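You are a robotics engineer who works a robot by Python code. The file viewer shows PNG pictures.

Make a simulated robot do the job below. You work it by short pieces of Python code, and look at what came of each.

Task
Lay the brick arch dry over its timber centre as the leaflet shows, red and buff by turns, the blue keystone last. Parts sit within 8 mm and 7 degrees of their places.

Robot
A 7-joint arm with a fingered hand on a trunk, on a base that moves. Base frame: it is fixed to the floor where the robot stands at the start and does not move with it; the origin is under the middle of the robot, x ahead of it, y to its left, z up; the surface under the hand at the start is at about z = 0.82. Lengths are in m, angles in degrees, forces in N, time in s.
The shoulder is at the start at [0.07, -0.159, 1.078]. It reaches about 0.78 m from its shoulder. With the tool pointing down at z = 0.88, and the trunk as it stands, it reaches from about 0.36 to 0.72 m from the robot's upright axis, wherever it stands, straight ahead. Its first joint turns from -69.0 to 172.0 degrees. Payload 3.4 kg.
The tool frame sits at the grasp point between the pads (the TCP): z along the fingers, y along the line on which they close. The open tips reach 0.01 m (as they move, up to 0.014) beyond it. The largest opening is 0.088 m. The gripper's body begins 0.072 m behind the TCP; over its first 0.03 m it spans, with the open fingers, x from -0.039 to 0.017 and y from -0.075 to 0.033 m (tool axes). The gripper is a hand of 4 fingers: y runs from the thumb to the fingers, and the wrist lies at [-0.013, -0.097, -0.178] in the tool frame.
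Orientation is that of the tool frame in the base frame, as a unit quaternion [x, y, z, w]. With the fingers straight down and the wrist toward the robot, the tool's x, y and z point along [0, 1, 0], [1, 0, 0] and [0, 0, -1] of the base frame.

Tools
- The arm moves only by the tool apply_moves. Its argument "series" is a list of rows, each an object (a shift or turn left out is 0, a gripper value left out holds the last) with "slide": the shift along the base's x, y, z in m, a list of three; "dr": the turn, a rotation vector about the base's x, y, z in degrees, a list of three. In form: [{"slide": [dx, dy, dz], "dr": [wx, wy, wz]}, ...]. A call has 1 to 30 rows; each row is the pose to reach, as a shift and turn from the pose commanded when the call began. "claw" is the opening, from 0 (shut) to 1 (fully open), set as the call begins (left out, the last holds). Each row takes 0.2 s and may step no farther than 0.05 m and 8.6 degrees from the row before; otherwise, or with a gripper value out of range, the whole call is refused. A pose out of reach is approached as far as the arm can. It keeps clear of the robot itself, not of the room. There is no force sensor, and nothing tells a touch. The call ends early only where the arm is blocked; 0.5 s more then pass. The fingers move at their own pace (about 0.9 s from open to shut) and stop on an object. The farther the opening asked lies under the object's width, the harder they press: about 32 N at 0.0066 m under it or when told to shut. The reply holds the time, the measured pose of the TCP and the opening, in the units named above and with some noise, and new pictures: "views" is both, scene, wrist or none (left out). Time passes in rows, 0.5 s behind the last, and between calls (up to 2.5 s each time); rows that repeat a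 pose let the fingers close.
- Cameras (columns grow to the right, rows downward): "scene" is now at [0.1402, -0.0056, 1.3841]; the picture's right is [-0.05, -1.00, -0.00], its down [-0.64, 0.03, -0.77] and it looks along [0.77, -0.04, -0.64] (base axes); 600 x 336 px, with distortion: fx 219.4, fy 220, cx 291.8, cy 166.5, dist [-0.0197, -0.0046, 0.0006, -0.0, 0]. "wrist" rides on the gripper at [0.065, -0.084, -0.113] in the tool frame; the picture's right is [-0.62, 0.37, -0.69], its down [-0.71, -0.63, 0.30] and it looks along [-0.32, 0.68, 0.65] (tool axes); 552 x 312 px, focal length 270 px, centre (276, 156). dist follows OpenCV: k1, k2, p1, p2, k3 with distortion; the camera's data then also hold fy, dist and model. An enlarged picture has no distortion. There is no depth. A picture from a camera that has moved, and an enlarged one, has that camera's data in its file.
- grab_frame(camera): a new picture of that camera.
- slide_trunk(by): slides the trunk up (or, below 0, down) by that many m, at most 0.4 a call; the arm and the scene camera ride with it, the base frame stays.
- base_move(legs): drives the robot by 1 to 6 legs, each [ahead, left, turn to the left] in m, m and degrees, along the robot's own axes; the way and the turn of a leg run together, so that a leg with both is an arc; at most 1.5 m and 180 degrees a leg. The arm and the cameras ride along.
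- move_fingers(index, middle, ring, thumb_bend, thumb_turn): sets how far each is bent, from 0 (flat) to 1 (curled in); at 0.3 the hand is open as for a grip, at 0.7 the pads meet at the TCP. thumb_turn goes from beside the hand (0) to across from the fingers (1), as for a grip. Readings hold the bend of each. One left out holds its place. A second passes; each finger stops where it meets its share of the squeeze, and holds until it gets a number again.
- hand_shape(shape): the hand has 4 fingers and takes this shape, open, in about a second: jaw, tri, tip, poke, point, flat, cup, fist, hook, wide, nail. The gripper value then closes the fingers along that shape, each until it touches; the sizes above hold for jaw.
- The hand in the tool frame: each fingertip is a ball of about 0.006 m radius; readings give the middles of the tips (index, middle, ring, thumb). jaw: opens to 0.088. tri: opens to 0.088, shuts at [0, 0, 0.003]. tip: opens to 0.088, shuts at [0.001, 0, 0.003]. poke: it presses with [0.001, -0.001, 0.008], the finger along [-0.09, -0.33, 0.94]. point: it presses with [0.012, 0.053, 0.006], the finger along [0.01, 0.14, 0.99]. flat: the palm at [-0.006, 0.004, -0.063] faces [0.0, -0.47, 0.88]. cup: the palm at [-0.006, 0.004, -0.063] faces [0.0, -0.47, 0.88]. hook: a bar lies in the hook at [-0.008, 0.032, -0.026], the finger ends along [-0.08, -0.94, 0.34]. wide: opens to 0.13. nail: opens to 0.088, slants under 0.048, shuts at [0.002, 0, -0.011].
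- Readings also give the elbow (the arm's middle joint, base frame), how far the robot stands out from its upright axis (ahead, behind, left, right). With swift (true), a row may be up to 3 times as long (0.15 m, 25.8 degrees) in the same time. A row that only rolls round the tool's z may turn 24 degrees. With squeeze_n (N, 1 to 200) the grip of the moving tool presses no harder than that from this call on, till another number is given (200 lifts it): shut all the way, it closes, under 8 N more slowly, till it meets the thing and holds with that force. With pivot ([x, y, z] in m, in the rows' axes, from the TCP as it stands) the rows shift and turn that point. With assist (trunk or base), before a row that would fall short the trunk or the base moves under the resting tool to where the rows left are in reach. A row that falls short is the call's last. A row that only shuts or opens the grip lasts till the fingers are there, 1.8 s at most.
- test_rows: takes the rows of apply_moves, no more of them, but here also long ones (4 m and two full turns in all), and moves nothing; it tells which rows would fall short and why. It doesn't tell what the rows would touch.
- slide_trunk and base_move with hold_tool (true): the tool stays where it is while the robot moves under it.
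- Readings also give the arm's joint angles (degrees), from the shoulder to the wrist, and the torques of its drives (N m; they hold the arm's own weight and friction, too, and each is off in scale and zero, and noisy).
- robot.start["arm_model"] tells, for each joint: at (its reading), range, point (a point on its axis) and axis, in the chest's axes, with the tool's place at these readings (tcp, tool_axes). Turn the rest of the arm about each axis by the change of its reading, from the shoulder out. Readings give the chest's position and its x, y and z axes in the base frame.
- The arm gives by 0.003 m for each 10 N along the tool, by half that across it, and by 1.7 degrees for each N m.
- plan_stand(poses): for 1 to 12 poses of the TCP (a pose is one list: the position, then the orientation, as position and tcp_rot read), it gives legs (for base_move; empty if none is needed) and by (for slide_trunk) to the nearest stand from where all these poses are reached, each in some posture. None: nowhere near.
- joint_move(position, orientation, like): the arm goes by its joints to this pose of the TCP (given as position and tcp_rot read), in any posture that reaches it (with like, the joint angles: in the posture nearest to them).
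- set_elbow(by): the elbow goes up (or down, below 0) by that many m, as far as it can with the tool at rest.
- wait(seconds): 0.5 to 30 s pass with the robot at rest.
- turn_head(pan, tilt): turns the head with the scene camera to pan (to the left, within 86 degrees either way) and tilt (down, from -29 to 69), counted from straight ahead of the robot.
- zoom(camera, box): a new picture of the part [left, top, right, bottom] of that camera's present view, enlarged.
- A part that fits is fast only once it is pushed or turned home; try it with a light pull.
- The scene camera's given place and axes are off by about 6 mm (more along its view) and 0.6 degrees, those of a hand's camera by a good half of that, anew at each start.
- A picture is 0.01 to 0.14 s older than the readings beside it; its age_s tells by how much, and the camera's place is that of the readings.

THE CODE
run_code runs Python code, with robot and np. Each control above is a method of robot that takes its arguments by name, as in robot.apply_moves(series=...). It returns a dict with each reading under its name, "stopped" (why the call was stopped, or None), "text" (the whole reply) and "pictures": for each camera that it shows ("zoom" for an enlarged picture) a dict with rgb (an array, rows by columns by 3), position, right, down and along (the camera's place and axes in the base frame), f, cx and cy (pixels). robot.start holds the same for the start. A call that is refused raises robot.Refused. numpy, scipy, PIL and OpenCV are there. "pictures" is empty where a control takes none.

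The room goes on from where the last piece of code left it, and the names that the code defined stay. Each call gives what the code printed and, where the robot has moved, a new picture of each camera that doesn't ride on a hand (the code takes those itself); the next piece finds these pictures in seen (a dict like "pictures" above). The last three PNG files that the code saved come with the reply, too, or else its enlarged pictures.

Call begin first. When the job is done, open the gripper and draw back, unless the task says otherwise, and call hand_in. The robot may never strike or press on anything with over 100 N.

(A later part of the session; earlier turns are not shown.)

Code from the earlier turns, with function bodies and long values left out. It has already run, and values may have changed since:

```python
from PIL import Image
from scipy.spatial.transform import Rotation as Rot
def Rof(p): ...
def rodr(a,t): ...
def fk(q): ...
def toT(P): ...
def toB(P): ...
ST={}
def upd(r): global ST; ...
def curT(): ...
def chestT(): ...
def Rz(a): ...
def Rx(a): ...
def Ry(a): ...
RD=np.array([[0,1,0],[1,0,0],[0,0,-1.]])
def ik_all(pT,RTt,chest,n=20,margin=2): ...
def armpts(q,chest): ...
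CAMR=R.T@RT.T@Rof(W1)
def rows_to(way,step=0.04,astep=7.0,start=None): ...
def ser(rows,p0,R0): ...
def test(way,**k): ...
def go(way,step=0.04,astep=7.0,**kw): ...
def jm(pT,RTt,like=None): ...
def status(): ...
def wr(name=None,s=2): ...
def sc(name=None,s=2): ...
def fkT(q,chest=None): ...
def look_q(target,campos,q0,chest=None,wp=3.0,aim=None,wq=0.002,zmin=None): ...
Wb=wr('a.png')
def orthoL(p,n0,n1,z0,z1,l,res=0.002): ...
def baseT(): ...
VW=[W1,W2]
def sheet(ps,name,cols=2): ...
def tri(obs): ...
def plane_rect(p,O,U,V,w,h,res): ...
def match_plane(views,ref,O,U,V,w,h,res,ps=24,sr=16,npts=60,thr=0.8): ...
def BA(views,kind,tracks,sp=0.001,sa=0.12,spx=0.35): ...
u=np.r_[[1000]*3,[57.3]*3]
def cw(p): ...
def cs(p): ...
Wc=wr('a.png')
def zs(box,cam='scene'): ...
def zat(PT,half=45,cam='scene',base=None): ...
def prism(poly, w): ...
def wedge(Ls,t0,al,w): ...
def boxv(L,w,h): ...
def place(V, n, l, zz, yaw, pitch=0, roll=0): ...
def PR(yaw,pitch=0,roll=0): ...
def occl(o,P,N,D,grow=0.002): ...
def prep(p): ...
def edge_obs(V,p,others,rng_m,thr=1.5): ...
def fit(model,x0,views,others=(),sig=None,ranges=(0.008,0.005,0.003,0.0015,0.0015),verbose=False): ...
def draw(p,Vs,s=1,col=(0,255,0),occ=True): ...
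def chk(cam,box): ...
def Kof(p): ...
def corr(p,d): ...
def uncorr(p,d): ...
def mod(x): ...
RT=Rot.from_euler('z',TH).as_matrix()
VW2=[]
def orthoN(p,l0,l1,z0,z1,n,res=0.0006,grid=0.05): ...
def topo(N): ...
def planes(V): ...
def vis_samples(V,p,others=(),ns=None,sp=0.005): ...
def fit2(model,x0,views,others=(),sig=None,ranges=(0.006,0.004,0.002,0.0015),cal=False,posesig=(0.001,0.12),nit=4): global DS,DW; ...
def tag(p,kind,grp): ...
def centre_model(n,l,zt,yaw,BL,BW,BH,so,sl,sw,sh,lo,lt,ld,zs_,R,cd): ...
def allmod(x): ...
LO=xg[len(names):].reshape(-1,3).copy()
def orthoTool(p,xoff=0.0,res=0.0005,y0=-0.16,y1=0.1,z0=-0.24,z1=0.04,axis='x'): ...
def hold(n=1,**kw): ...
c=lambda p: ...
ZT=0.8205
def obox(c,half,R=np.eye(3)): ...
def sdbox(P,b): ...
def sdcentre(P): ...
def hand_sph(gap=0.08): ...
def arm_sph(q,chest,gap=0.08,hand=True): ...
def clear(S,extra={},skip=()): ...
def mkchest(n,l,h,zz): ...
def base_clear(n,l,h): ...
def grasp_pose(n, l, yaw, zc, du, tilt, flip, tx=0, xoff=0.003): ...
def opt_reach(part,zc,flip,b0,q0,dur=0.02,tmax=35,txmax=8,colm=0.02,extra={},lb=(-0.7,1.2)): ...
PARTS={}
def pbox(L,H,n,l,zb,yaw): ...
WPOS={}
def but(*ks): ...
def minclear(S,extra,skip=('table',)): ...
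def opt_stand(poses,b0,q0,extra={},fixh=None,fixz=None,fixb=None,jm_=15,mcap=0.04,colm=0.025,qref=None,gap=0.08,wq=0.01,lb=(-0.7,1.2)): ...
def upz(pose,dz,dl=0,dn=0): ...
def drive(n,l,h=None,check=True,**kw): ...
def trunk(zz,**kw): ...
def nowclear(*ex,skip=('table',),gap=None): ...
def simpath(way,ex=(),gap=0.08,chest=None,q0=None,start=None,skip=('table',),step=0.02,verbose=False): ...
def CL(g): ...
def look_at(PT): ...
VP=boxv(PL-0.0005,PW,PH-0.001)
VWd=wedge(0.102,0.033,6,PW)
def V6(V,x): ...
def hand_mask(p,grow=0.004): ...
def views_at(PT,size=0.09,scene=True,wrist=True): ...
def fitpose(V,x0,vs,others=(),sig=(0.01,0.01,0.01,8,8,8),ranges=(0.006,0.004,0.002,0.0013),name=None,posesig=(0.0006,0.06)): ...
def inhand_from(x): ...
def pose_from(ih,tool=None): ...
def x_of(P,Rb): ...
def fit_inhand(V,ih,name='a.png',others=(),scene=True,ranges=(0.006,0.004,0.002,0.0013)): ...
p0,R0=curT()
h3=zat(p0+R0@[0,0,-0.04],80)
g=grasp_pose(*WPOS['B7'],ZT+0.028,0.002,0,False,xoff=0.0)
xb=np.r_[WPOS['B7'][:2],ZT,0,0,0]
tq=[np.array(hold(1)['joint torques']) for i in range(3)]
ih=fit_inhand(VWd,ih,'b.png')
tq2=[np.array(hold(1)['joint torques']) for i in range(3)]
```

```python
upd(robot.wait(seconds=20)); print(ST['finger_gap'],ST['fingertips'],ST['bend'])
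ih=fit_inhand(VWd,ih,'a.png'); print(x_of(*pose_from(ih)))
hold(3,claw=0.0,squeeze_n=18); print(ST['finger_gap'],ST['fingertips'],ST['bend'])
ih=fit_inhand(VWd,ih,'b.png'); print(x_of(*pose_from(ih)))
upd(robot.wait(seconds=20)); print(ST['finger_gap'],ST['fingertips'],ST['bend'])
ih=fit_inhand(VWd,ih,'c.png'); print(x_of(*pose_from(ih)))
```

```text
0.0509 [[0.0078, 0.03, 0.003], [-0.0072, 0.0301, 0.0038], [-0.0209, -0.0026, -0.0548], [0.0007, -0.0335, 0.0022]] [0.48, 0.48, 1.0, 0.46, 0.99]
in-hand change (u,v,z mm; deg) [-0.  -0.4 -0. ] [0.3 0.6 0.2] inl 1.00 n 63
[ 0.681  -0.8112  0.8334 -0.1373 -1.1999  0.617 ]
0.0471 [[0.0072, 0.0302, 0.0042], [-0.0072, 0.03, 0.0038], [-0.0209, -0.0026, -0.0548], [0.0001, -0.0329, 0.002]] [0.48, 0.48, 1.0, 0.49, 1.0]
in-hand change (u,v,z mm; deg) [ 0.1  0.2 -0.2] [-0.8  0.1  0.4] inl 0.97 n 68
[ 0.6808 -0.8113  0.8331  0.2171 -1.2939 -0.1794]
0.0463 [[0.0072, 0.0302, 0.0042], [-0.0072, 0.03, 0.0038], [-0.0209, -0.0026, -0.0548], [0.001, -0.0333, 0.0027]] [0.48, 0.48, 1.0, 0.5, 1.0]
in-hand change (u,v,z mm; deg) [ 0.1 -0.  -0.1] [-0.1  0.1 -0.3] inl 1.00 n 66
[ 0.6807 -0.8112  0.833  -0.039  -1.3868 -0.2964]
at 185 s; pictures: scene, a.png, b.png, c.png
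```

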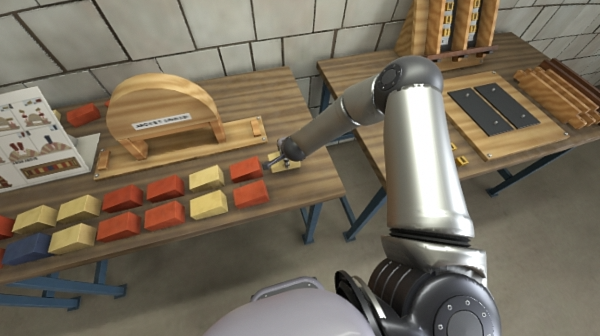

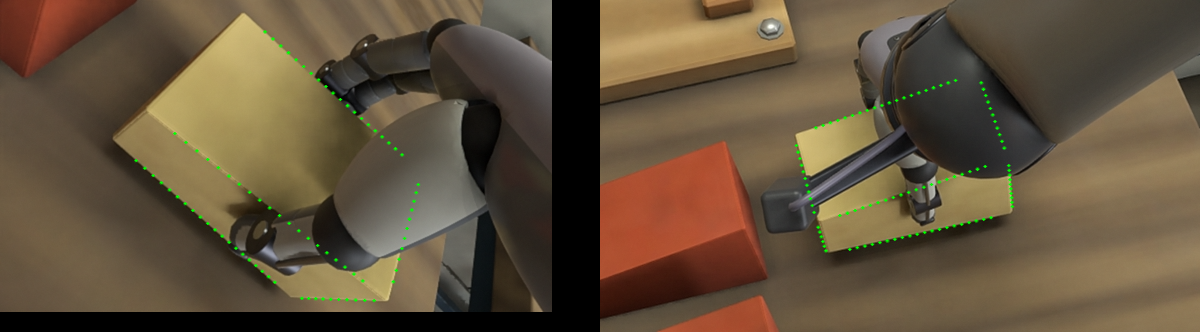

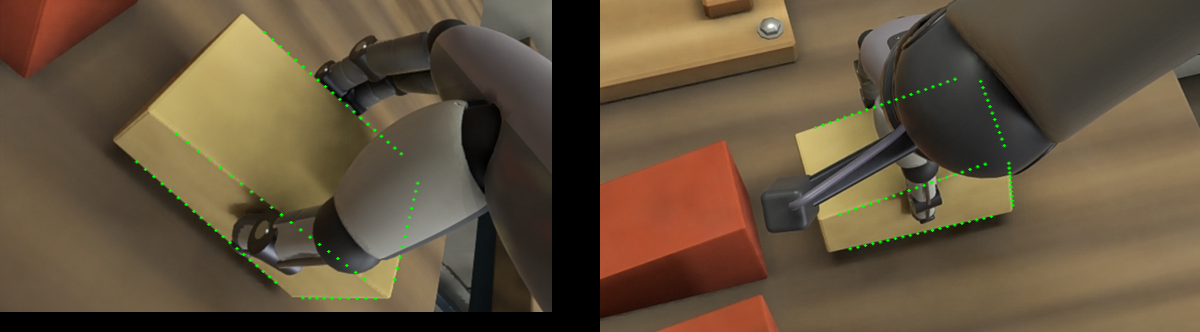

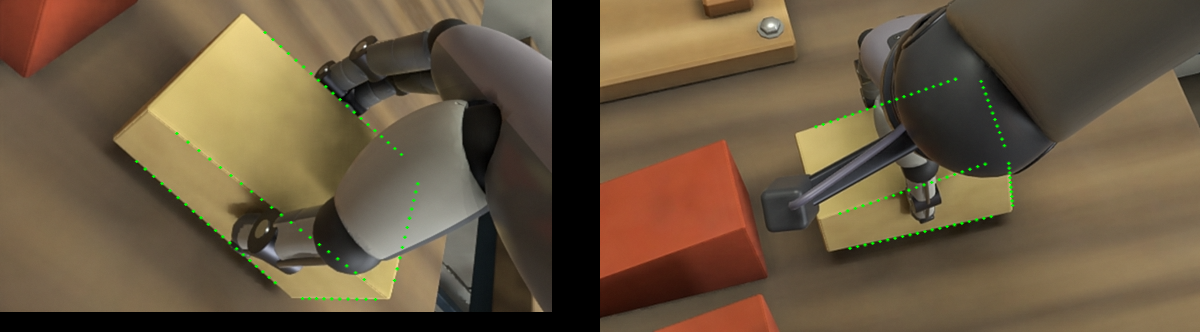

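```python
hold(2,claw=0.0,squeeze_n=14)
go([(curT()[0]+[0,0,-0.0125],None,0.005)]); ih=fit_inhand(VWd,ih,None); print(x_of(*pose_from(ih)))
hold(1,claw=CL(0.074)); hold(2); print(ST['finger_gap'],ST['fingertips'],ST['bend'])
ih=fit_inhand(VWd,ih,'a.png'); xb=x_of(*pose_from(ih)); print(xb)
go([(curT()[0]+[0,0,0.09],None)])
def mf(**k): r=upd(robot.move_fingers(**k)); print('gap',r['finger_gap'],r['fingertips'],r['bend'],r.get('shape')); return r
mf(ring=0.36); mf(index=0.45,middle=0.45,thumb_bend=0.45); wr('b.png'); mf(index=0.36,middle=0.36,thumb_bend=0.36)
```

```text
in-hand change (u,v,z mm; deg) [ 0.4  0.2 -2. ] [ 0.6 -0.2  0.2] inl 1.00 n 63
[ 0.6814 -0.8119  0.8205  0.1594 -1.1579  0.3219]
0.0767 [[0.007, 0.043, 0.0041], [-0.0076, 0.043, 0.0044], [-0.0211, -0.0063, -0.0476], [-0.0004, -0.0435, 0.0031]] [0.36, 0.36, 0.95, 0.35, 0.98]
in-hand change (u,v,z mm; deg) [ 0.1  0.1 -0.7] [-0.3 -1.3  0.5] inl 0.88 n 56
[ 0.6799 -0.8123  0.8204  0.6397  0.1101  0.072 ]
gap 0.0723 [[0.0087, 0.0424, 0.0045], [-0.0076, 0.043, 0.0044], [-0.0228, 0.0005, -0.0281], [-0.0004, -0.0435, 0.0031]] [0.36, 0.36, 0.82, 0.35, 0.98] fingers
gap 0.0525 [[0.0053, 0.0342, 0.0048], [-0.0093, 0.0331, 0.0039], [-0.022, 0.0195, -0.0132], [0.0023, -0.0337, 0.0037]] [0.45, 0.45, 0.65, 0.44, 0.98] fingers
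gap 0.0737 [[0.0045, 0.0444, 0.0036], [-0.0088, 0.0429, 0.0037], [-0.0231, 0.0292, -0.0044], [-0.0001, -0.0435, 0.0031]] [0.35, 0.36, 0.52, 0.33, 0.98] fingers
at 195 s; pictures: scene, a.png, b.png
```

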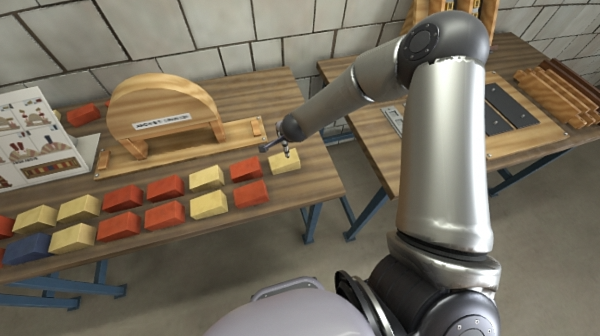

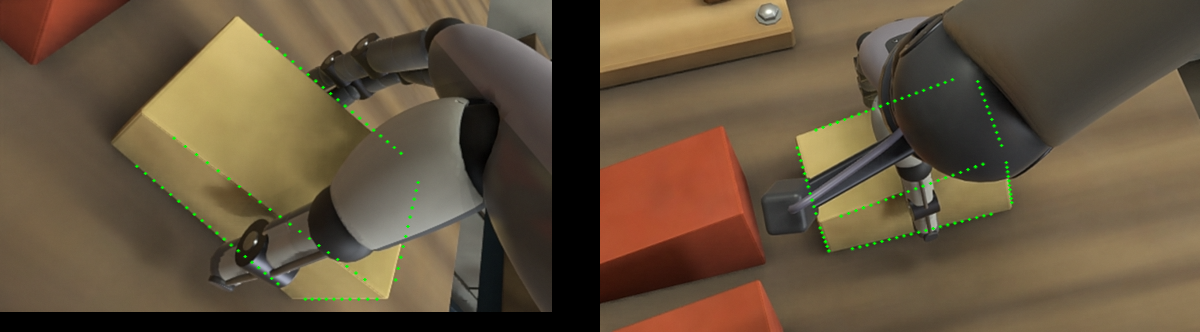

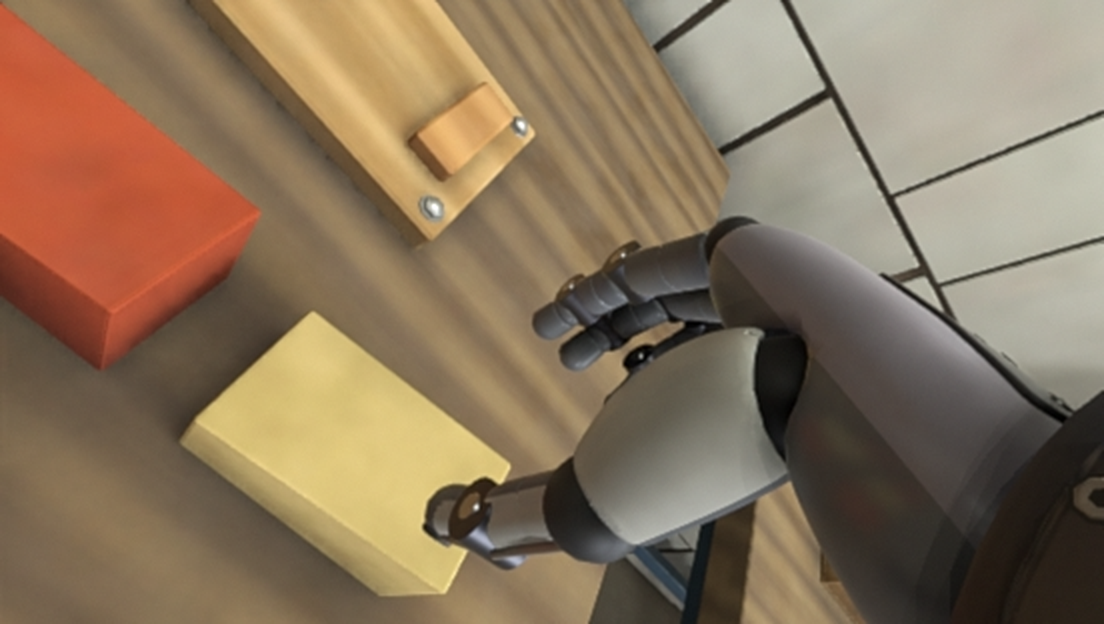

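```python
upd(robot.hand_shape(shape='jaw')); hold(1,claw=CL(0.076),squeeze_n=6); print(ST['fingertips'],ST['bend'])
WPOS['B7']=(xb[0],xb[1],xb[3])
g=grasp_pose(*WPOS['B7'],ZT+0.029,0.006,40,False,xoff=0.001)
print(simpath([upz(g,0.08),g],['B7'],0.076)); print(test([upz(g,0.08),g]))
go([upz(g,0.08),upz(g,0.03),(g[0],g[1],0.012)]); status()
ih=inhand_from(np.r_[xb[:2],ZT,xb[3],0,0]); ih=fit_inhand(VWd,ih,'a.png')
mf(index=0.6,middle=0.6,thumb_bend=0.6,ring=0.35); upd(robot.wait(seconds=1)); print(ST['fingertips'],ST['bend'],ST['finger_gap'])
ih=fit_inhand(VWd,ih,'b.png')
```

```text
[[0.0047, 0.0419, 0.0038], [-0.0088, 0.0426, 0.0038], [-0.0236, 0.0445, 0.0001], [-0.0002, -0.0364, 0.0044]] [0.36, 0.36, 0.36, 0.35, 0.99]
{'e': np.float64(0.0001), 'arm': (0.1353, 'F6', 24, [0.68, -0.819, 0.852]), 'hand': (0.0742, 'board', 12, [0.68, -0.819, 0.852]), 'q': [80.0, 54.0, 60.0, 91.0, -156.0, 0.0, 112.0]}
every row is in reach
fingertips at the last pose, as now bent (base frame): [[0.885, -0.631, 0.852], [0.888, -0.642, 0.843], [0.892, -0.654, 0.837], [0.81, -0.653, 0.849]]
tcp [ 0.6796 -0.8178  0.8523] rotvec vs RD [40.   0.3  0.6] gap 0.0749 q [79.2, 54.1, 60.8, 91.4, -150.7, -0.4, 106.3] chest [ 0.1489 -0.701   1.2103] hd -0.5 elbow [ 0.3938 -1.0716  1.1618]
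in-hand change (u,v,z mm; deg) [ 1.   1.2 -2. ] [ 0.1 -1.2 -1.2] inl 1.00 n 98
gap 0.0502 [[0.0064, 0.0346, 0.0041], [-0.0102, 0.0346, 0.0036], [-0.0229, 0.0449, 0.0], [0.0015, -0.0308, 0.0036]] [0.44, 0.44, 0.35, 0.41, 0.98] fingers
[[0.0064, 0.0346, 0.0041], [-0.0102, 0.0346, 0.0036], [-0.0229, 0.0449, 0.0], [0.0015, -0.0308, 0.0036]] [0.44, 0.44, 0.35, 0.41, 0.98] 0.0503
in-hand change (u,v,z mm; deg) [-0.1  0.8  0.3] [-0.  -0.2 -0.3] inl 1.00 n 104
at 203 s; pictures: scene, a.png, b.png
```

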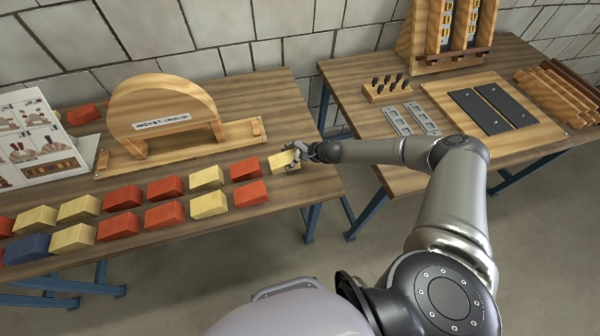

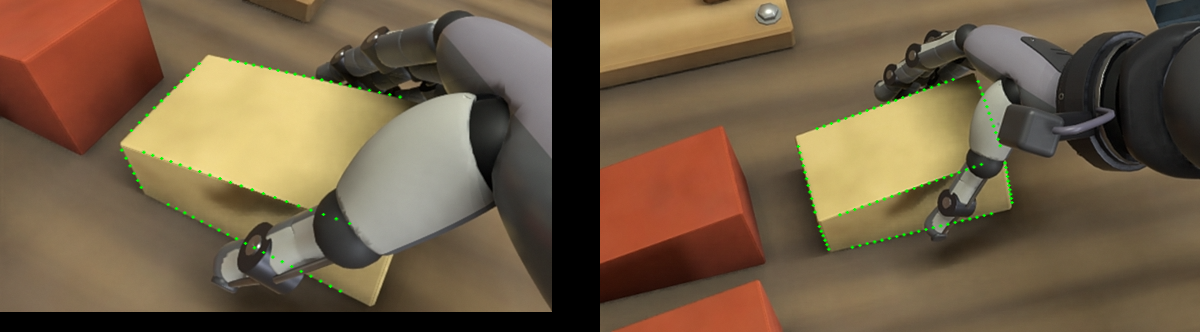

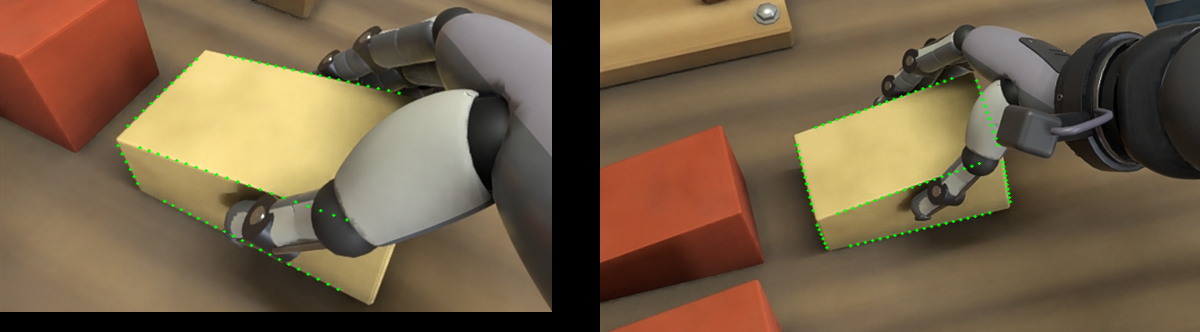

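```python
hold(2,squeeze_n=14); print(ST['fingertips'],ST['bend'],ST['finger_gap'],ST['shape'])
mf(index=0.6,middle=0.6,thumb_bend=0.6); ih=fit_inhand(VWd,ih,None)
go([(curT()[0]+[0,0,0.012],None,0.006)]); hold(3); print(ST['finger_gap'],ST['fingertips'],ST['bend'])
ih=fit_inhand(VWd,ih,'a.png'); print(x_of(*pose_from(ih)))
```

```text
[[0.0064, 0.0346, 0.0041], [-0.0102, 0.0346, 0.0036], [-0.0229, 0.0449, 0.0], [0.0015, -0.0308, 0.0036]] [0.44, 0.44, 0.35, 0.41, 0.98] 0.0503 fingers
gap 0.0495 [[0.0066, 0.0317, 0.0039], [-0.0098, 0.0319, 0.0046], [-0.0229, 0.0449, 0.0], [0.0016, -0.0319, 0.0034]] [0.45, 0.46, 0.35, 0.45, 0.98] fingers
in-hand change (u,v,z mm; deg) [-1.2 -2.3  1.4] [-0.3  0.9  0.6] inl 0.99 n 106
0.0493 [[0.0066, 0.0317, 0.0039], [-0.0098, 0.0319, 0.0046], [-0.0229, 0.0449, 0.0], [0.0017, -0.0326, 0.0027]] [0.46, 0.46, 0.35, 0.45, 0.99]
in-hand change (u,v,z mm; deg) [ 1.6 -1.1 -1.2] [-0.6  0.4  0.5] inl 1.00 n 109
[ 0.6795 -0.8151  0.8315  0.2117  0.0683 -0.7486]
at 207 s; pictures: scene, a.png
```

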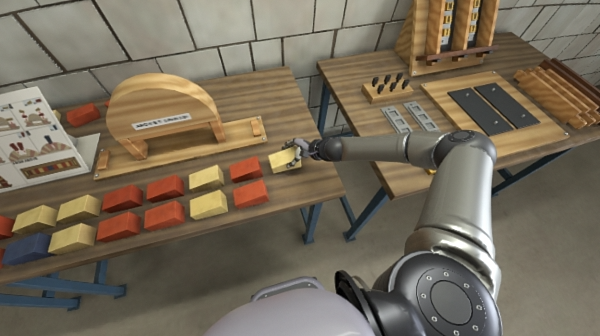

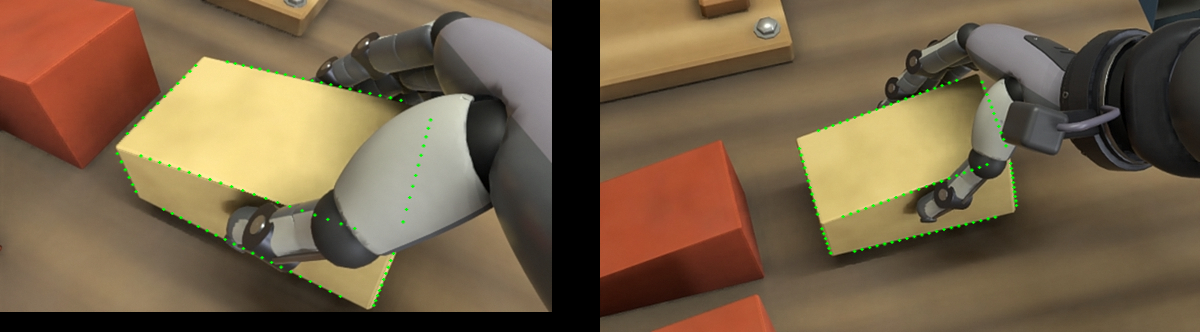

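```python
p0,R0=curT(); way=[(p0+[0,0,0.03],Rx(-30)@R0),(p0+[0,0,0.045],Rx(-72)@R0)]
print(test(way)); print(simpath(way,['B7'],0.056))
go(way,astep=5); status(); ih2=fit_inhand(VWd,ih,'a.png'); print(x_of(*pose_from(ih2)))
upd(robot.wait(seconds=8)); ih2=fit_inhand(VWd,ih2,None); print(ST['fingertips'])
go([way[0],(p0,R0)],astep=5); ih2=fit_inhand(VWd,ih2,'b.png'); print(x_of(*pose_from(ih2)))
```

```text
every row is in reach
fingertips at the last pose, as now bent (base frame): [[0.876, -0.637, 0.902], [0.879, -0.651, 0.911], [0.894, -0.656, 0.921], [0.813, -0.656, 0.906]]
{'e': np.float64(0.0001), 'arm': (0.0734, 'F6', 24, [0.681, -0.819, 0.91]), 'hand': (0.0778, 'B6', 12, [0.681, -0.819, 0.87]), 'q': [112.0, 11.0, 34.0, 100.0, -121.0, -63.0, 90.0]}
tcp [ 0.6796 -0.8179  0.9086] rotvec vs RD [-31.6   0.7   0.3] gap 0.0493 q [106.9, 16.7, 41.0, 99.6, -125.5, -69.5, 86.7] chest [ 0.149  -0.7003  1.2117] hd -0.5 elbow [ 0.4814 -0.9241  1.2699]
in-hand change (u,v,z mm; deg) [2.5 1.  0.6] [ 0.7  0.3 -0.6] inl 0.64 n 25
[ 0.6796 -0.8483  0.8965 -1.2441 71.2875  1.107 ]
in-hand change (u,v,z mm; deg) [0.6 1.3 0.2] [-0.7  0.2 -0.1] inl 0.59 n 29
[[0.0066, 0.0317, 0.0039], [-0.0098, 0.0319, 0.0046], [-0.0229, 0.0449, 0.0], [0.0043, -0.0332, 0.0016]]
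in-hand change (u,v,z mm; deg) [-5.8 -4.7  2. ] [-2.3  4.9 -0.3] inl 0.80 n 95
[ 0.6755 -0.812   0.8349 -1.1522 -4.858  -3.0229]
at 222 s; pictures: scene, a.png, b.png
```

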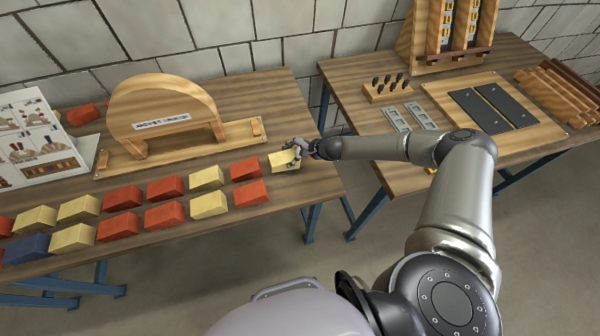

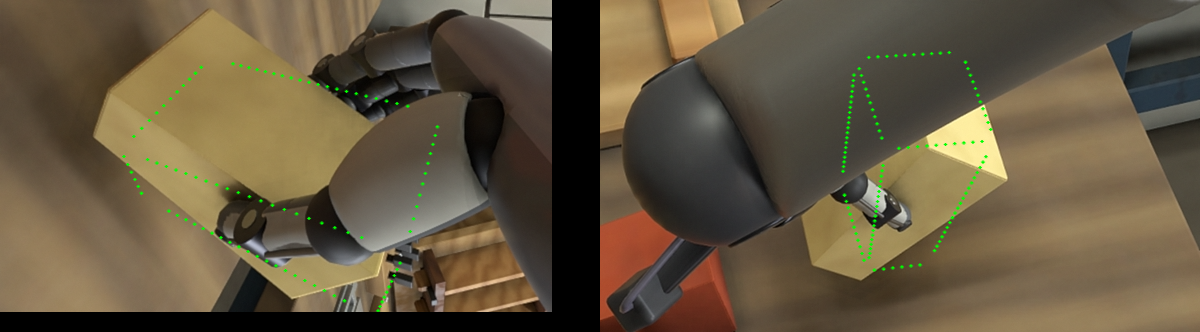

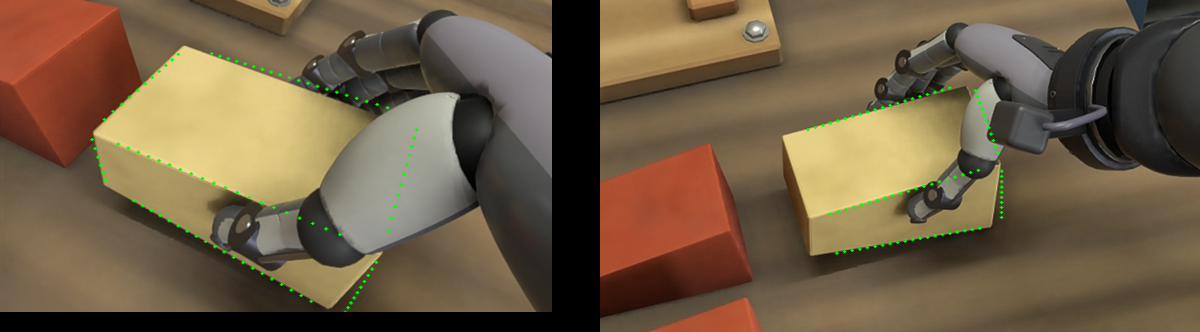

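```python
ih2=fit_inhand(VWd,ih2,None,ranges=(0.008,0.006,0.004,0.003,0.002,0.0013)); xb=x_of(*pose_from(ih2)); print(xb)
go([(curT()[0]+[0,0,ZT-xb[2]-0.0005],None,0.004)])
mf(index=0.36,middle=0.36,thumb_bend=0.35)
ih2=fit_inhand(VWd,inhand_from(np.r_[xb[:2],ZT,xb[3],0,0]),'a.png'); xb=x_of(*pose_from(ih2)); print(xb)
WPOS['B7']=(xb[0],xb[1],xb[3])
upd(robot.hand_shape(shape='jaw')); hold(1,claw=CL(0.076),squeeze_n=6)
g=grasp_pose(*WPOS['B7'],ZT+0.025,0.003,25,False,xoff=0.001)
go([(g[0],g[1],0.012)]); ih=fit_inhand(VWd,inhand_from(np.r_[xb[:2],ZT,xb[3],0,0]),None)
for F in (6,9,12):
    hold(3,claw=0.0,squeeze_n=F); print(F,ST['finger_gap'],ST['fingertips'],ST['bend']); ih=fit_inhand(VWd,ih,'b.png')
```

```text
in-hand change (u,v,z mm; deg) [-1.3  1.4 -2.9] [-0.6  4.   2.1] inl 0.78 n 129
[ 0.6766 -0.8089  0.832   0.7185 -8.9845 -3.4028]
gap 0.0732 [[0.0042, 0.0416, 0.0043], [-0.0092, 0.0434, 0.0029], [-0.0229, 0.0449, 0.0], [-0.0012, -0.0449, 0.0032]] [0.37, 0.36, 0.35, 0.35, 0.98] fingers
in-hand change (u,v,z mm; deg) [ 5.1  1.9 -0.1] [-0.  -0.9  0.5] inl 0.98 n 105
[ 0.6786 -0.8144  0.8204  1.2051  0.9323 -0.0282]
in-hand change (u,v,z mm; deg) [-0.3  0.3 -0.9] [-0.  -0.2  0.3] inl 1.00 n 92
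6 0.0531 [[0.0059, 0.0315, 0.0026], [-0.009, 0.0319, 0.0032], [-0.023, 0.0314, 0.0003], [0.0005, -0.0325, 0.0022]] [0.46, 0.46, 0.46, 0.46, 0.99]
in-hand change (u,v,z mm; deg) [-0.7 -0.7 -0.5] [-0.1  0.6 -0.1] inl 0.91 n 92
9 0.052 [[0.0052, 0.0315, 0.0035], [-0.009, 0.0319, 0.0032], [-0.023, 0.0314, 0.0003], [0.0004, -0.0321, 0.0026]] [0.46, 0.46, 0.46, 0.47, 0.99]
in-hand change (u,v,z mm; deg) [-0.1  0.1  0.1] [-0.   0.2  0. ] inl 0.89 n 76
12 0.0509 [[0.0041, 0.0313, 0.0029], [-0.009, 0.0319, 0.0032], [-0.023, 0.0314, 0.0003], [0.0004, -0.0321, 0.0026]] [0.47, 0.47, 0.46, 0.47, 1.0]
in-hand change (u,v,z mm; deg) [ 0.2 -0.1  0.1] [-0.1  0.  -0.1] inl 0.89 n 75
at 231 s; pictures: scene, a.png, b.png
```

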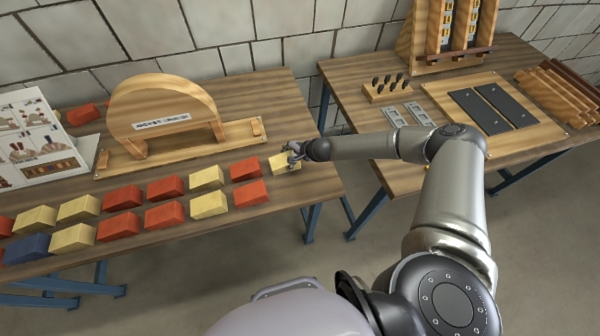

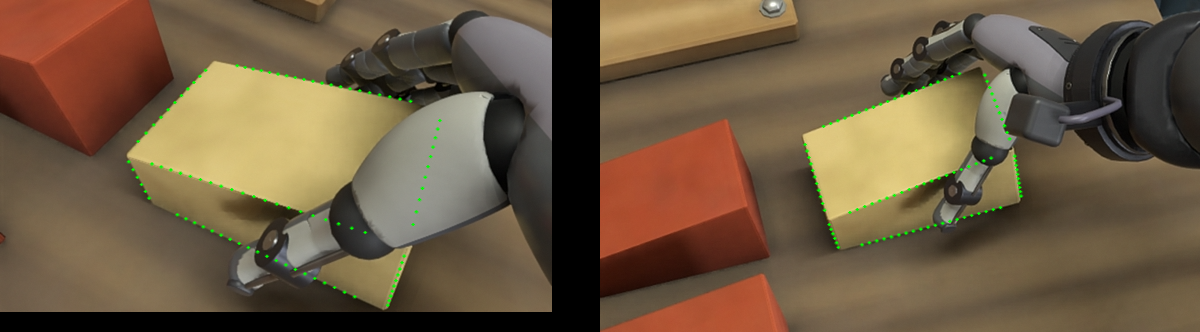

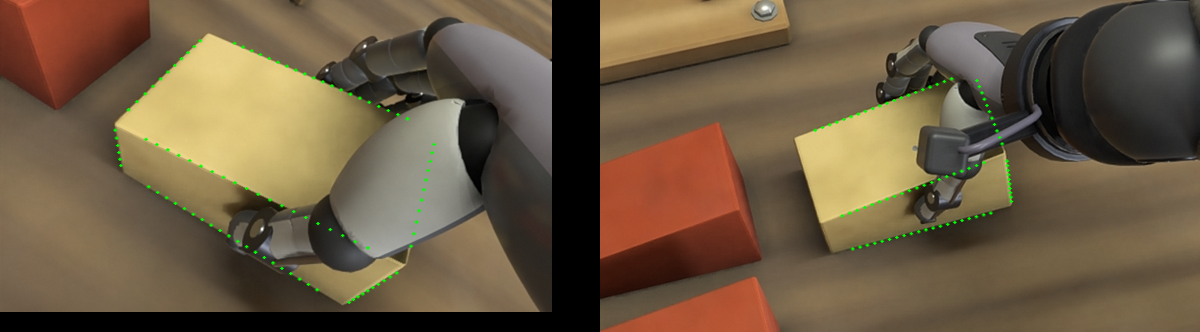

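```python
go([(curT()[0]+[0,0,0.012],None,0.006)]); hold(3); print(ST['finger_gap'],ST['fingertips'])
ih=fit_inhand(VWd,ih,None); print(x_of(*pose_from(ih)))
upd(robot.wait(seconds=15)); print(ST['finger_gap'],ST['fingertips']); ih=fit_inhand(VWd,ih,'a.png'); print(x_of(*pose_from(ih)))
```

```text
0.0507 [[0.0042, 0.0311, 0.0031], [-0.0103, 0.032, 0.0036], [-0.023, 0.0314, 0.0003], [0.0004, -0.0321, 0.0026]]
in-hand change (u,v,z mm; deg) [ 1.5 -0.4 -1.7] [-0.2 -1.1 -0.9] inl 1.00 n 98
[ 0.6777 -0.8147  0.8299  0.6302  0.6125 -0.3125]
0.0504 [[0.0043, 0.0314, 0.0025], [-0.0104, 0.0305, 0.0027], [-0.023, 0.0314, 0.0003], [0.0004, -0.0321, 0.0026]]
in-hand change (u,v,z mm; deg) [-0.  -0.3 -0. ] [ 0.2 -0.  -0.1] inl 1.00 n 100
[ 0.6775 -0.8146  0.8298  0.5734  0.6293 -0.0793]
at 247 s; pictures: scene, a.png
```

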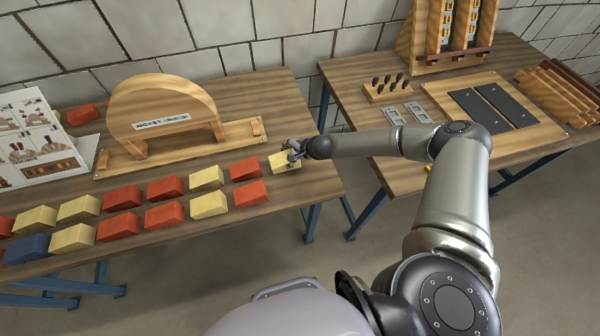

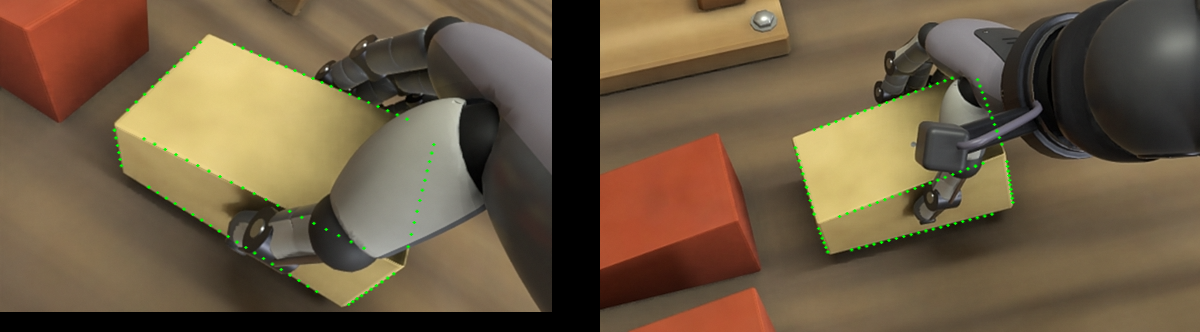

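```python
def vis_samples(V,p,others=(),ns=None,sp=0.004):
    o=toT(p['position']); N,D=planes(V); fv=(N@o-D)/np.linalg.norm(V.mean(0)-o); _,E,EF,_=topo(len(V)//2); S=[]
    for (a,b),fs in zip(E,EF):
        v=fv[fs]; L=np.linalg.norm(V[a]-V[b])
        if v.max()>0.05 and not (v.min()>0 and N[fs[0]]@N[fs[1]]>0.9) and not (0.015<v.min()<0.05):
            for t in np.linspace(0.1,0.9,int(np.clip(L/sp,3,40))): S.append((a,b,t))
    if not S: return np.zeros(0,int),np.zeros(0,int),np.zeros((0,1))
    S=np.array(S,float); a=S[:,0].astype(int);b=S[:,1].astype(int);t=S[:,2:3]; P=V[a]*(1-t)+V[b]*t
    Pc=(toB(P)-p['position'])@Rof(p); H,W=p['rgb'].shape[:2]; ok=Pc[:,2]>0.03
    uu=Pc[:,0]/Pc[:,2]*p['f']+p['cx']; vv=Pc[:,1]/Pc[:,2]*p['f']+p['cy']; ok&=(uu>-20)&(uu<W+20)&(vv>-20)&(vv<H+20)
    if ok.any():
        for No,Do in others: ok&=~occl(o,P,No,Do,0.001)
    return a[ok],b[ok],t[ok]
def fit_inhand(V,ih,name='a.png',others=(),scene=True,starts=(0,),ranges=(0.006,0.004,0.0025,0.0013),quiet=False):
    P,Rb0=pose_from(ih); c=V.mean(0); C0=P+Rb0@c; vs=views_at(C0,0.085,scene=scene); p,R=curT(); best=None
    for a in starts:
        Q=Rot.from_rotvec(R[:,1]*np.radians(a)).as_matrix(); piv=p+R@[0,0,0.003]; Rb=Q@Rb0; C=piv+Q@(C0-piv)
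        def mod(x,Rb=Rb,C=C): return (V-c)@(Rb@Rot.from_rotvec(np.radians(x[3:])).as_matrix()).T+C+Rb@x[:3]
        x=fit2(mod,np.zeros(6),vs,others=others,sig=np.r_[[0.004]*3,[4,8,4]],ranges=ranges,posesig=(0.0006,0.06))
        score=fit2.inl*fit2.n
        if best is None or score>best[0]*1.02: best=(score,x,Rb,C,mod(x),fit2.cams,fit2.inl,fit2.n)
    _,x,Rb,C,Vf,cams,inl,n=best
    R2=Rb@Rot.from_rotvec(np.radians(x[3:])).as_matrix(); C2=C+Rb@x[:3]; P2=C2-R2@c
    if name: sheet([draw(p_,[Vf]) for p_ in cams],name)
    fit_inhand.q=(inl,n); fit_inhand.d=(Rb0.T@(C2-C0),Rot.from_matrix(Rb0.T@R2).as_rotvec(degrees=True)); fit_inhand.cams=cams
    if not quiet: print('in-hand change (u,v,z mm; deg)',(fit_inhand.d[0]*1000).round(1),fit_inhand.d[1].round(1),'inl %.2f n %d'%(inl,n))
    return R.T@(P2-p),R.T@R2
MS=(0,-10,10,-20,20,-30,30)
p0,R0=curT(); way=[(p0+[0,0,0.03],Rx(-30)@R0),(p0+[0,0,0.05],Rx(-72)@R0)]
go(way,astep=5); status(); ih2=fit_inhand(VWd,ih,'a.png',starts=MS); print(x_of(*pose_from(ih2)),ST['fingertips'])
upd(robot.wait(seconds=8)); ih2=fit_inhand(VWd,ih2,None); print(ST['fingertips'])
go([way[0],(p0,R0)],astep=5); ih2=fit_inhand(VWd,ih2,'b.png',starts=MS); print(x_of(*pose_from(ih2)),ST['fingertips'])
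```

```text
tcp [ 0.6783 -0.8174  0.9111] rotvec vs RD [-47.    1.4   1. ] gap 0.0505 q [98.7, 11.7, 46.0, 92.6, -128.0, -85.1, 76.8] chest [ 0.1501 -0.7006  1.2137] hd -0.5 elbow [ 0.491  -0.8987  1.2365]
in-hand change (u,v,z mm; deg) [-2.3  1.7  1.5] [0.  0.1 0. ] inl 0.99 n 112
[ 0.6788 -0.8432  0.8974  2.4624 72.3591 -2.2688] [[0.0066, 0.0309, 0.0015], [-0.0086, 0.0308, 0.0031], [-0.0223, 0.0312, -0.0003], [0.0004, -0.0321, 0.0026]]
in-hand change (u,v,z mm; deg) [-0.   0.2 -0.2] [-0.3 -0.7  0.1] inl 0.96 n 112
[[0.0048, 0.0306, 0.0037], [-0.0086, 0.0308, 0.0031], [-0.0218, 0.0313, -0.0006], [0.0004, -0.0321, 0.0026]]
in-hand change (u,v,z mm; deg) [ 1.4 -0.3 -2.5] [ 0.2 -1.3  0.8] inl 1.00 n 121
[ 0.6793 -0.8152  0.8288  1.2811  2.4456 -0.1086] [[0.0048, 0.0306, 0.0037], [-0.0096, 0.0316, 0.0036], [-0.0238, 0.0312, 0.0003], [-0.0009, -0.0319, 0.0034]]
at 262 s; pictures: scene, a.png, b.png
```

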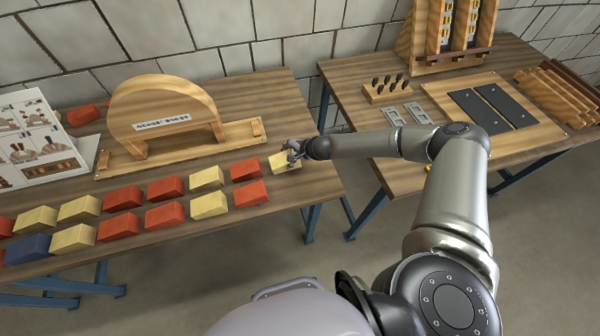

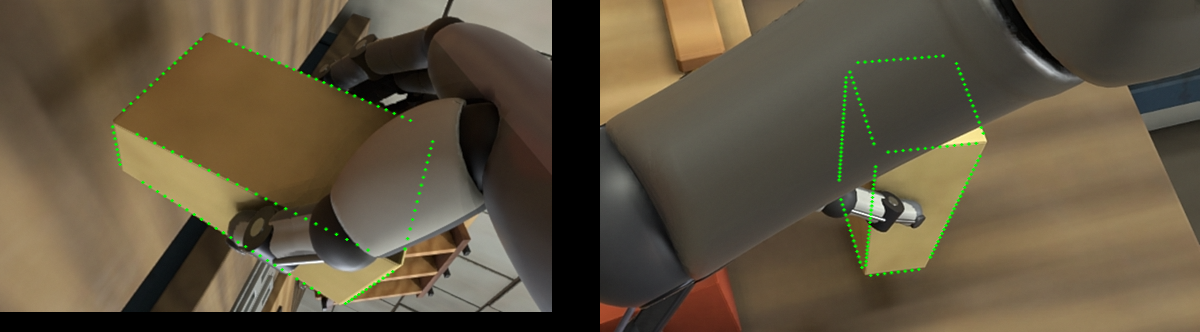

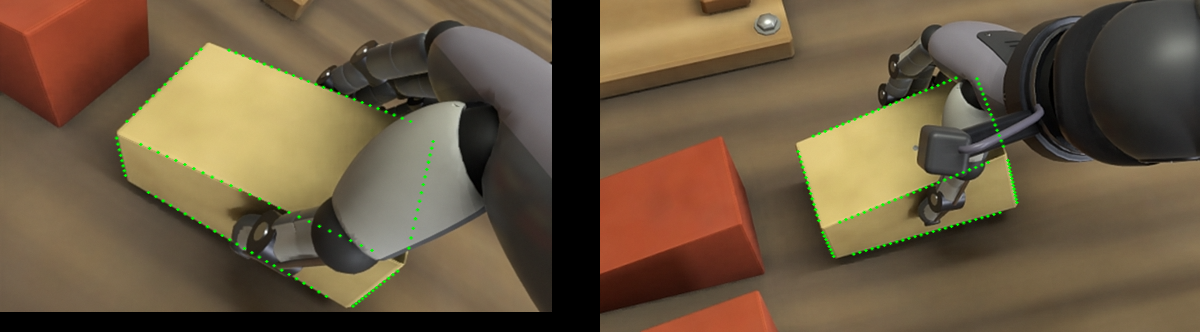

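```python
xb=x_of(*pose_from(ih2)); go([(curT()[0]+[0,0,ZT-xb[2]-0.0005],None,0.004)])
hold(1,claw=CL(0.074)); hold(1); print(ST['fingertips'])
ih2=fit_inhand(VWd,inhand_from(np.r_[xb[:2],ZT,xb[3],0,0]),'a.png'); xb=x_of(*pose_from(ih2)); print(xb); WPOS['B7']=(xb[0],xb[1],xb[3]); PARTS['B7']=pbox(0.106,0.054,xb[0],xb[1],ZT,xb[3])
go([(curT()[0]+[0,0,0.1],None)])
M=[]
for w in VW[1:]+VW2+[Wb,Wc]:
    s=w['st']; R=Rot.from_quat(s['tcp_rot']).as_matrix(); M.append(np.r_[R.T@(w['position']-np.array(s['position'])),Rot.from_matrix(R.T@Rof(w)@CAMR.T).as_rotvec()])
M=np.array(M); print(M*u); print(M.mean(0)*u,M.std(0)*u)
```

```text
[[0.0052, 0.0432, 0.0037], [-0.0087, 0.0431, 0.004], [-0.0224, 0.0431, 0.0], [-0.0004, -0.0432, 0.0028]]
in-hand change (u,v,z mm; deg) [-0.9 -0.4 -1.4] [ 0.1 -0.5 -1.1] inl 1.00 n 121
[ 0.6789 -0.8144  0.8192  0.2036  0.4773  0.0898]
[[  65.4533  -84.2077 -111.0178    0.2327   -0.0743   -0.0791]
 [  65.605   -83.829  -111.9328    0.1687    0.1055   -0.0867]
 [  65.3396  -82.555  -112.3189    0.1521    0.1079    0.0785]
 [  65.4158  -82.4286 -112.3228    0.0877    0.0036    0.0755]
 [  64.4839  -84.5533 -110.8973    0.1473    0.0631   -0.065 ]
 [  65.5708  -83.8186 -109.5804    0.094    -0.0169   -0.0155]
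 [  64.7727  -82.6791 -110.9426    0.0279    0.14     -0.0222]
 [  64.0713  -82.2951 -112.7478    0.1447    0.0583   -0.0639]
 [  66.0382  -83.2077 -111.5941    0.1931    0.0064    0.0464]
 [  66.1436  -83.0629 -112.5968    0.3271    0.1008    0.0658]
 [  66.003   -83.5934 -111.4483    0.322     0.0097   -0.135 ]
 [  64.3296  -82.3427 -113.086     0.2568    0.1914    0.0417]
 [  64.5813  -83.884  -110.3149    0.0725    0.0717   -0.0603]
 [  65.1096  -82.9967 -111.6707    0.2373    0.1764    0.0091]
 [  66.4499  -83.2821 -110.5711    0.1659   -0.1081    0.026 ]]
[  65.2912  -83.2491 -111.5361    0.1753    0.0557   -0.0123] [0.694  0.6887 0.9553 0.0847 0.0832 0.0649]
at 266 s; pictures: scene, a.png
```

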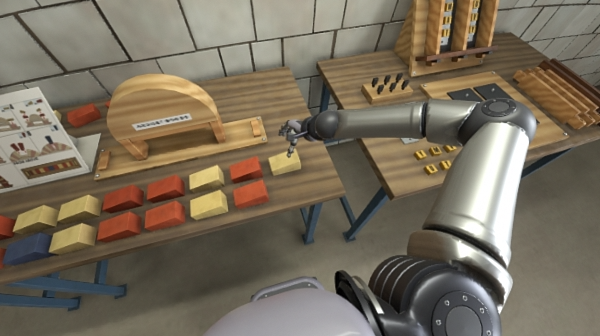

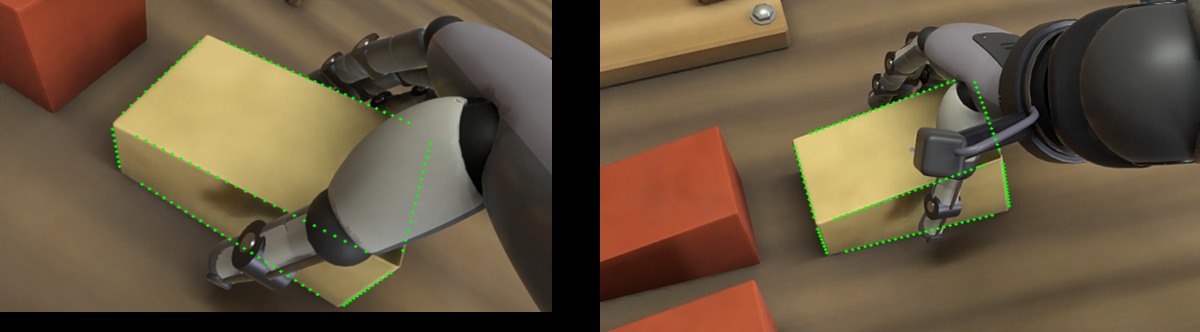

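```python
CAMP=M.mean(0)[:3].copy(); CAMR=Rot.from_rotvec(M.mean(0)[3:]).as_matrix()@CAMR
_C={'st':None}
def curT():
    if _C['st'] is not ST:
        w=robot.grab_frame(camera='wrist')['pictures']['wrist']; R=RT.T@Rof(w)@CAMR.T; _C.update(st=ST,p=toT(w['position'])-R@CAMP,R=R)
    return _C['p'].copy(),_C['R'].copy()
def rel(x_,y_,zz,R=None):
    c,cR=chestT(); return np.array([c[0],c[1],0])+cR@[x_,y_,0]+[0,0,zz],(cR@RD if R is None else R)
def safe_go(way,ex=(),minarm=0.01,minhand=0.002,gap=None,**kw):
    t=test(way)
    if not t.startswith('every'): raise RuntimeError(t[:400])
    s=simpath(way,ex,ST['finger_gap'] if gap is None else gap)
    if s['arm'][0]<minarm or s['hand'][0]<minhand: raise RuntimeError('tight %s'%s)
    ok=go(way,**kw)
    if not ok: raise RuntimeError('move fell short')
    return s
def close(F=12):
    hold(2,claw=0.0,squeeze_n=6); g1=ST['finger_gap']
    if not 0.046<g1<0.062: raise RuntimeError('gap %.4f %s'%(g1,ST['fingertips']))
    hold(3,claw=0.0,squeeze_n=F); print('closed',ST['finger_gap'],ST['fingertips'])
    if not 0.044<ST['finger_gap']<0.062: raise RuntimeError('gap')
def release(g=0.074):
    hold(1,claw=CL(g)); hold(1)
go([rel(0.5,-0.15,1.15)]); print(drive(0.2,0.06,0))
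g=grasp_pose(*LO[0],ZT+0.024,0.028,0,False,xoff=0.002)
print(safe_go([upz(g,0.22),upz(g,0.07)],['P0'])); look_at(g[0]); status()
vs=views_at(g[0]+[-0.03,0,0.0],0.11)
x=fitpose(VP,[LO[0][0],LO[0][1],ZT,LO[0][2],0,0],vs,others=[place(VWd,*WPOS['B0'][:2],ZT,0)],sig=(0.01,0.01,0.001,5,0.01,0.01),name='a.png'); print(x,fit2.inl,fit2.n)
print(simpath([g],['P0'],0.074))
```

```text
[ 0.2044  0.0599 -1.3379]
{'e': np.float64(0.0002), 'arm': (0.1315, 'B0', 23, [0.732, 0.231, 0.918]), 'hand': (0.0418, 'B0', 24, [0.732, 0.231, 0.918]), 'q': [81.0, -4.0, 80.0, 46.0, -58.0, -54.0, -60.0]}
tcp [0.7306 0.2294 0.9197] rotvec vs RD [ 0.   0.  94.8] gap 0.076 q [83.2, -2.4, 77.7, 48.8, -55.3, -52.9, -58.8] chest [0.2044 0.0607 1.2028] hd -1.3 elbow [ 0.5461 -0.0663  1.1664]
[ 0.7052  0.2294  0.8202 95.1236  0.     -0.    ] 0.897119341563786 243
{'e': np.float64(0.0001), 'arm': (0.0648, 'B0', 23, [0.732, 0.231, 0.848]), 'hand': (0.0165, 'B0', 25, [0.732, 0.231, 0.848]), 'q': [73.0, -9.0, 78.0, 33.0, -55.0, -53.0, -70.0]}
at 280 s; pictures: scene, a.png
```

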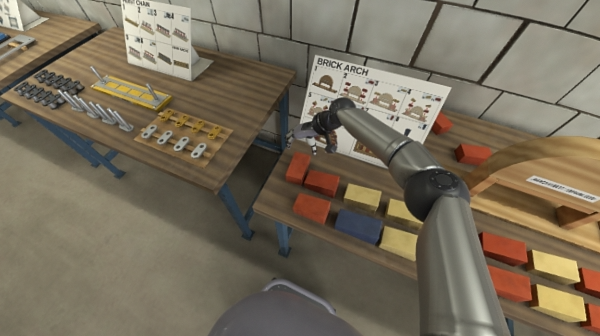

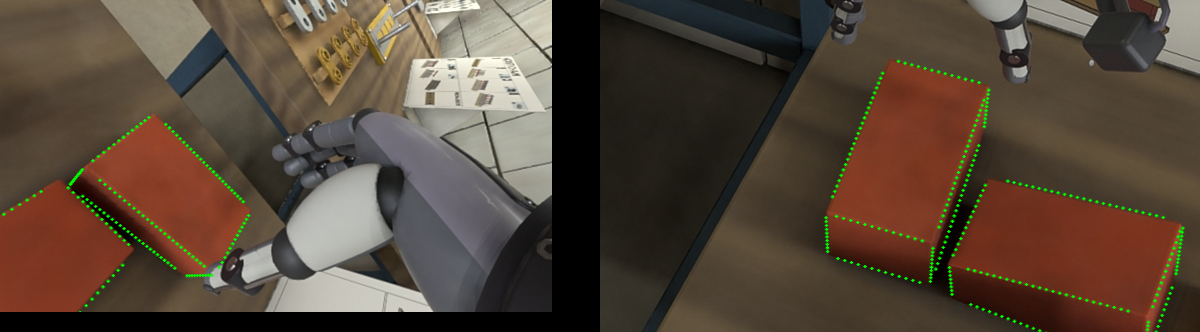

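```python
trunk(1.13,hold_tool=True)
g=grasp_pose(*LO[0],ZT+0.024,0.021,0,False,xoff=0.002)
print(safe_go([upz(g,0.04),(g[0],g[1],0.012)],['P0']))
hold(2,claw=0.0,squeeze_n=6); print(ST['finger_gap'],ST['fingertips'])
ih=inhand_from([LO[0][0],LO[0][1],ZT,LO[0][2],0,0])
go([(curT()[0]+[0.012,0.018,0.0005],None,0.006)])
release(); ih=fit_inhand(VP,ih,'a.png'); x=x_of(*pose_from(ih)); print(x); LO[0]=x[[0,1,3]]
```

```text
{'e': np.float64(0.0), 'arm': (0.0622, 'B0', 23, [0.725, 0.23, 0.848]), 'hand': (0.0095, 'B0', 25, [0.725, 0.23, 0.848]), 'q': [83.0, -1.0, 78.0, 52.0, -56.0, -52.0, -57.0]}
0.0539 [[0.0049, 0.0329, 0.0049], [-0.0093, 0.0324, 0.0031], [-0.0227, 0.0327, -0.0001], [0.0003, -0.0322, 0.0022]]
in-hand change (u,v,z mm; deg) [ 1.5 -2.7  0.1] [ 0.1 -0.6  0.2] inl 0.86 n 183
[ 0.7176  0.2449  0.8194 95.1932  0.5195  0.0949]
at 287 s; pictures: scene, a.png
```

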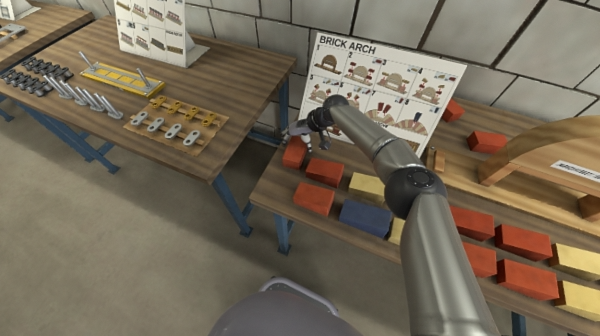

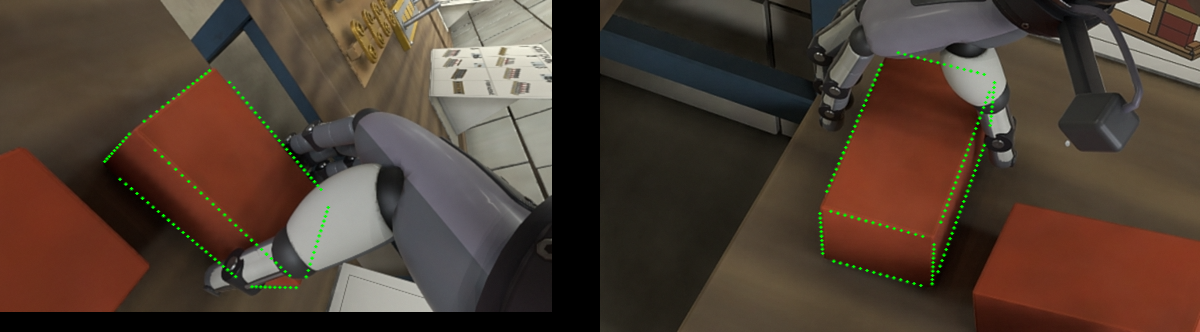

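```python
def lift_check(V,ih,name='a.png',dz=0.012):
    go([(curT()[0]+[0,0,dz],None,0.006)]); ih=fit_inhand(V,ih,name); x=x_of(*pose_from(ih)); print('lifted',x,ST['finger_gap'])
    if not(0.044<ST['finger_gap']<0.06) or fit_inhand.q[0]<0.6 or np.abs(fit_inhand.d[1]).max()>8: raise RuntimeError('check grip')
    return ih
g=grasp_pose(*LO[0],ZT+0.024,0.0,-12,False,xoff=0.004)
print(safe_go([(g[0],g[1],0.008)],['P0']))
close(); ih=lift_check(VP,inhand_from([LO[0][0],LO[0][1],ZT,LO[0][2],0,0])); del PARTS['P0']
def tool_for(ih,P,Rb):
    R=Rb@ih[1].T; return np.array(P)-R@ih[0],R
t1=tool_for(ih,[0.70,0.2,0.93],PR(95)); t2=tool_for(ih,[0.70,0.02,0.94],PR(0))
print(safe_go([(curT()[0]+[0,0,0.08],None,0.025),t1,t2],step=0.03,astep=6)); status()
```

```text
{'e': np.float64(0.0001), 'arm': (0.0507, 'F0', 24, [0.713, 0.244, 0.847]), 'hand': (0.0074, 'B0', 25, [0.713, 0.244, 0.847]), 'q': [90.0, 2.0, 68.0, 69.0, -64.0, -33.0, -47.0]}
closed 0.0517 [[0.0051, 0.0321, 0.0043], [-0.009, 0.0319, 0.0048], [-0.0225, 0.0334, 0.0004], [0.0002, -0.0325, 0.0031]]
in-hand change (u,v,z mm; deg) [-1.2 -0.8 -0.9] [-0.3  0.6 -1.2] inl 0.91 n 156
lifted [ 0.7142  0.2437  0.8315 93.9858 -0.7749 -0.4144] 0.0516
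{'e': np.float64(0.0002), 'arm': (0.0842, 'F0', 24, [0.711, 0.243, 0.881]), 'hand': (0.0204, 'B0', 24, [0.711, 0.243, 0.881]), 'q': [135.0, 16.0, 44.0, 114.0, -103.0, -56.0, 90.0]}
tcp [0.7007 0.0246 0.9697] rotvec vs RD [-13.   -0.6   1.5] gap 0.0509 q [135.8, 14.6, 43.2, 113.1, -101.2, -54.5, 89.3] chest [0.2055 0.0607 1.1311] hd -1.3 elbow [ 0.4745 -0.1544  1.3154]
at 298 s; pictures: scene, a.png
```

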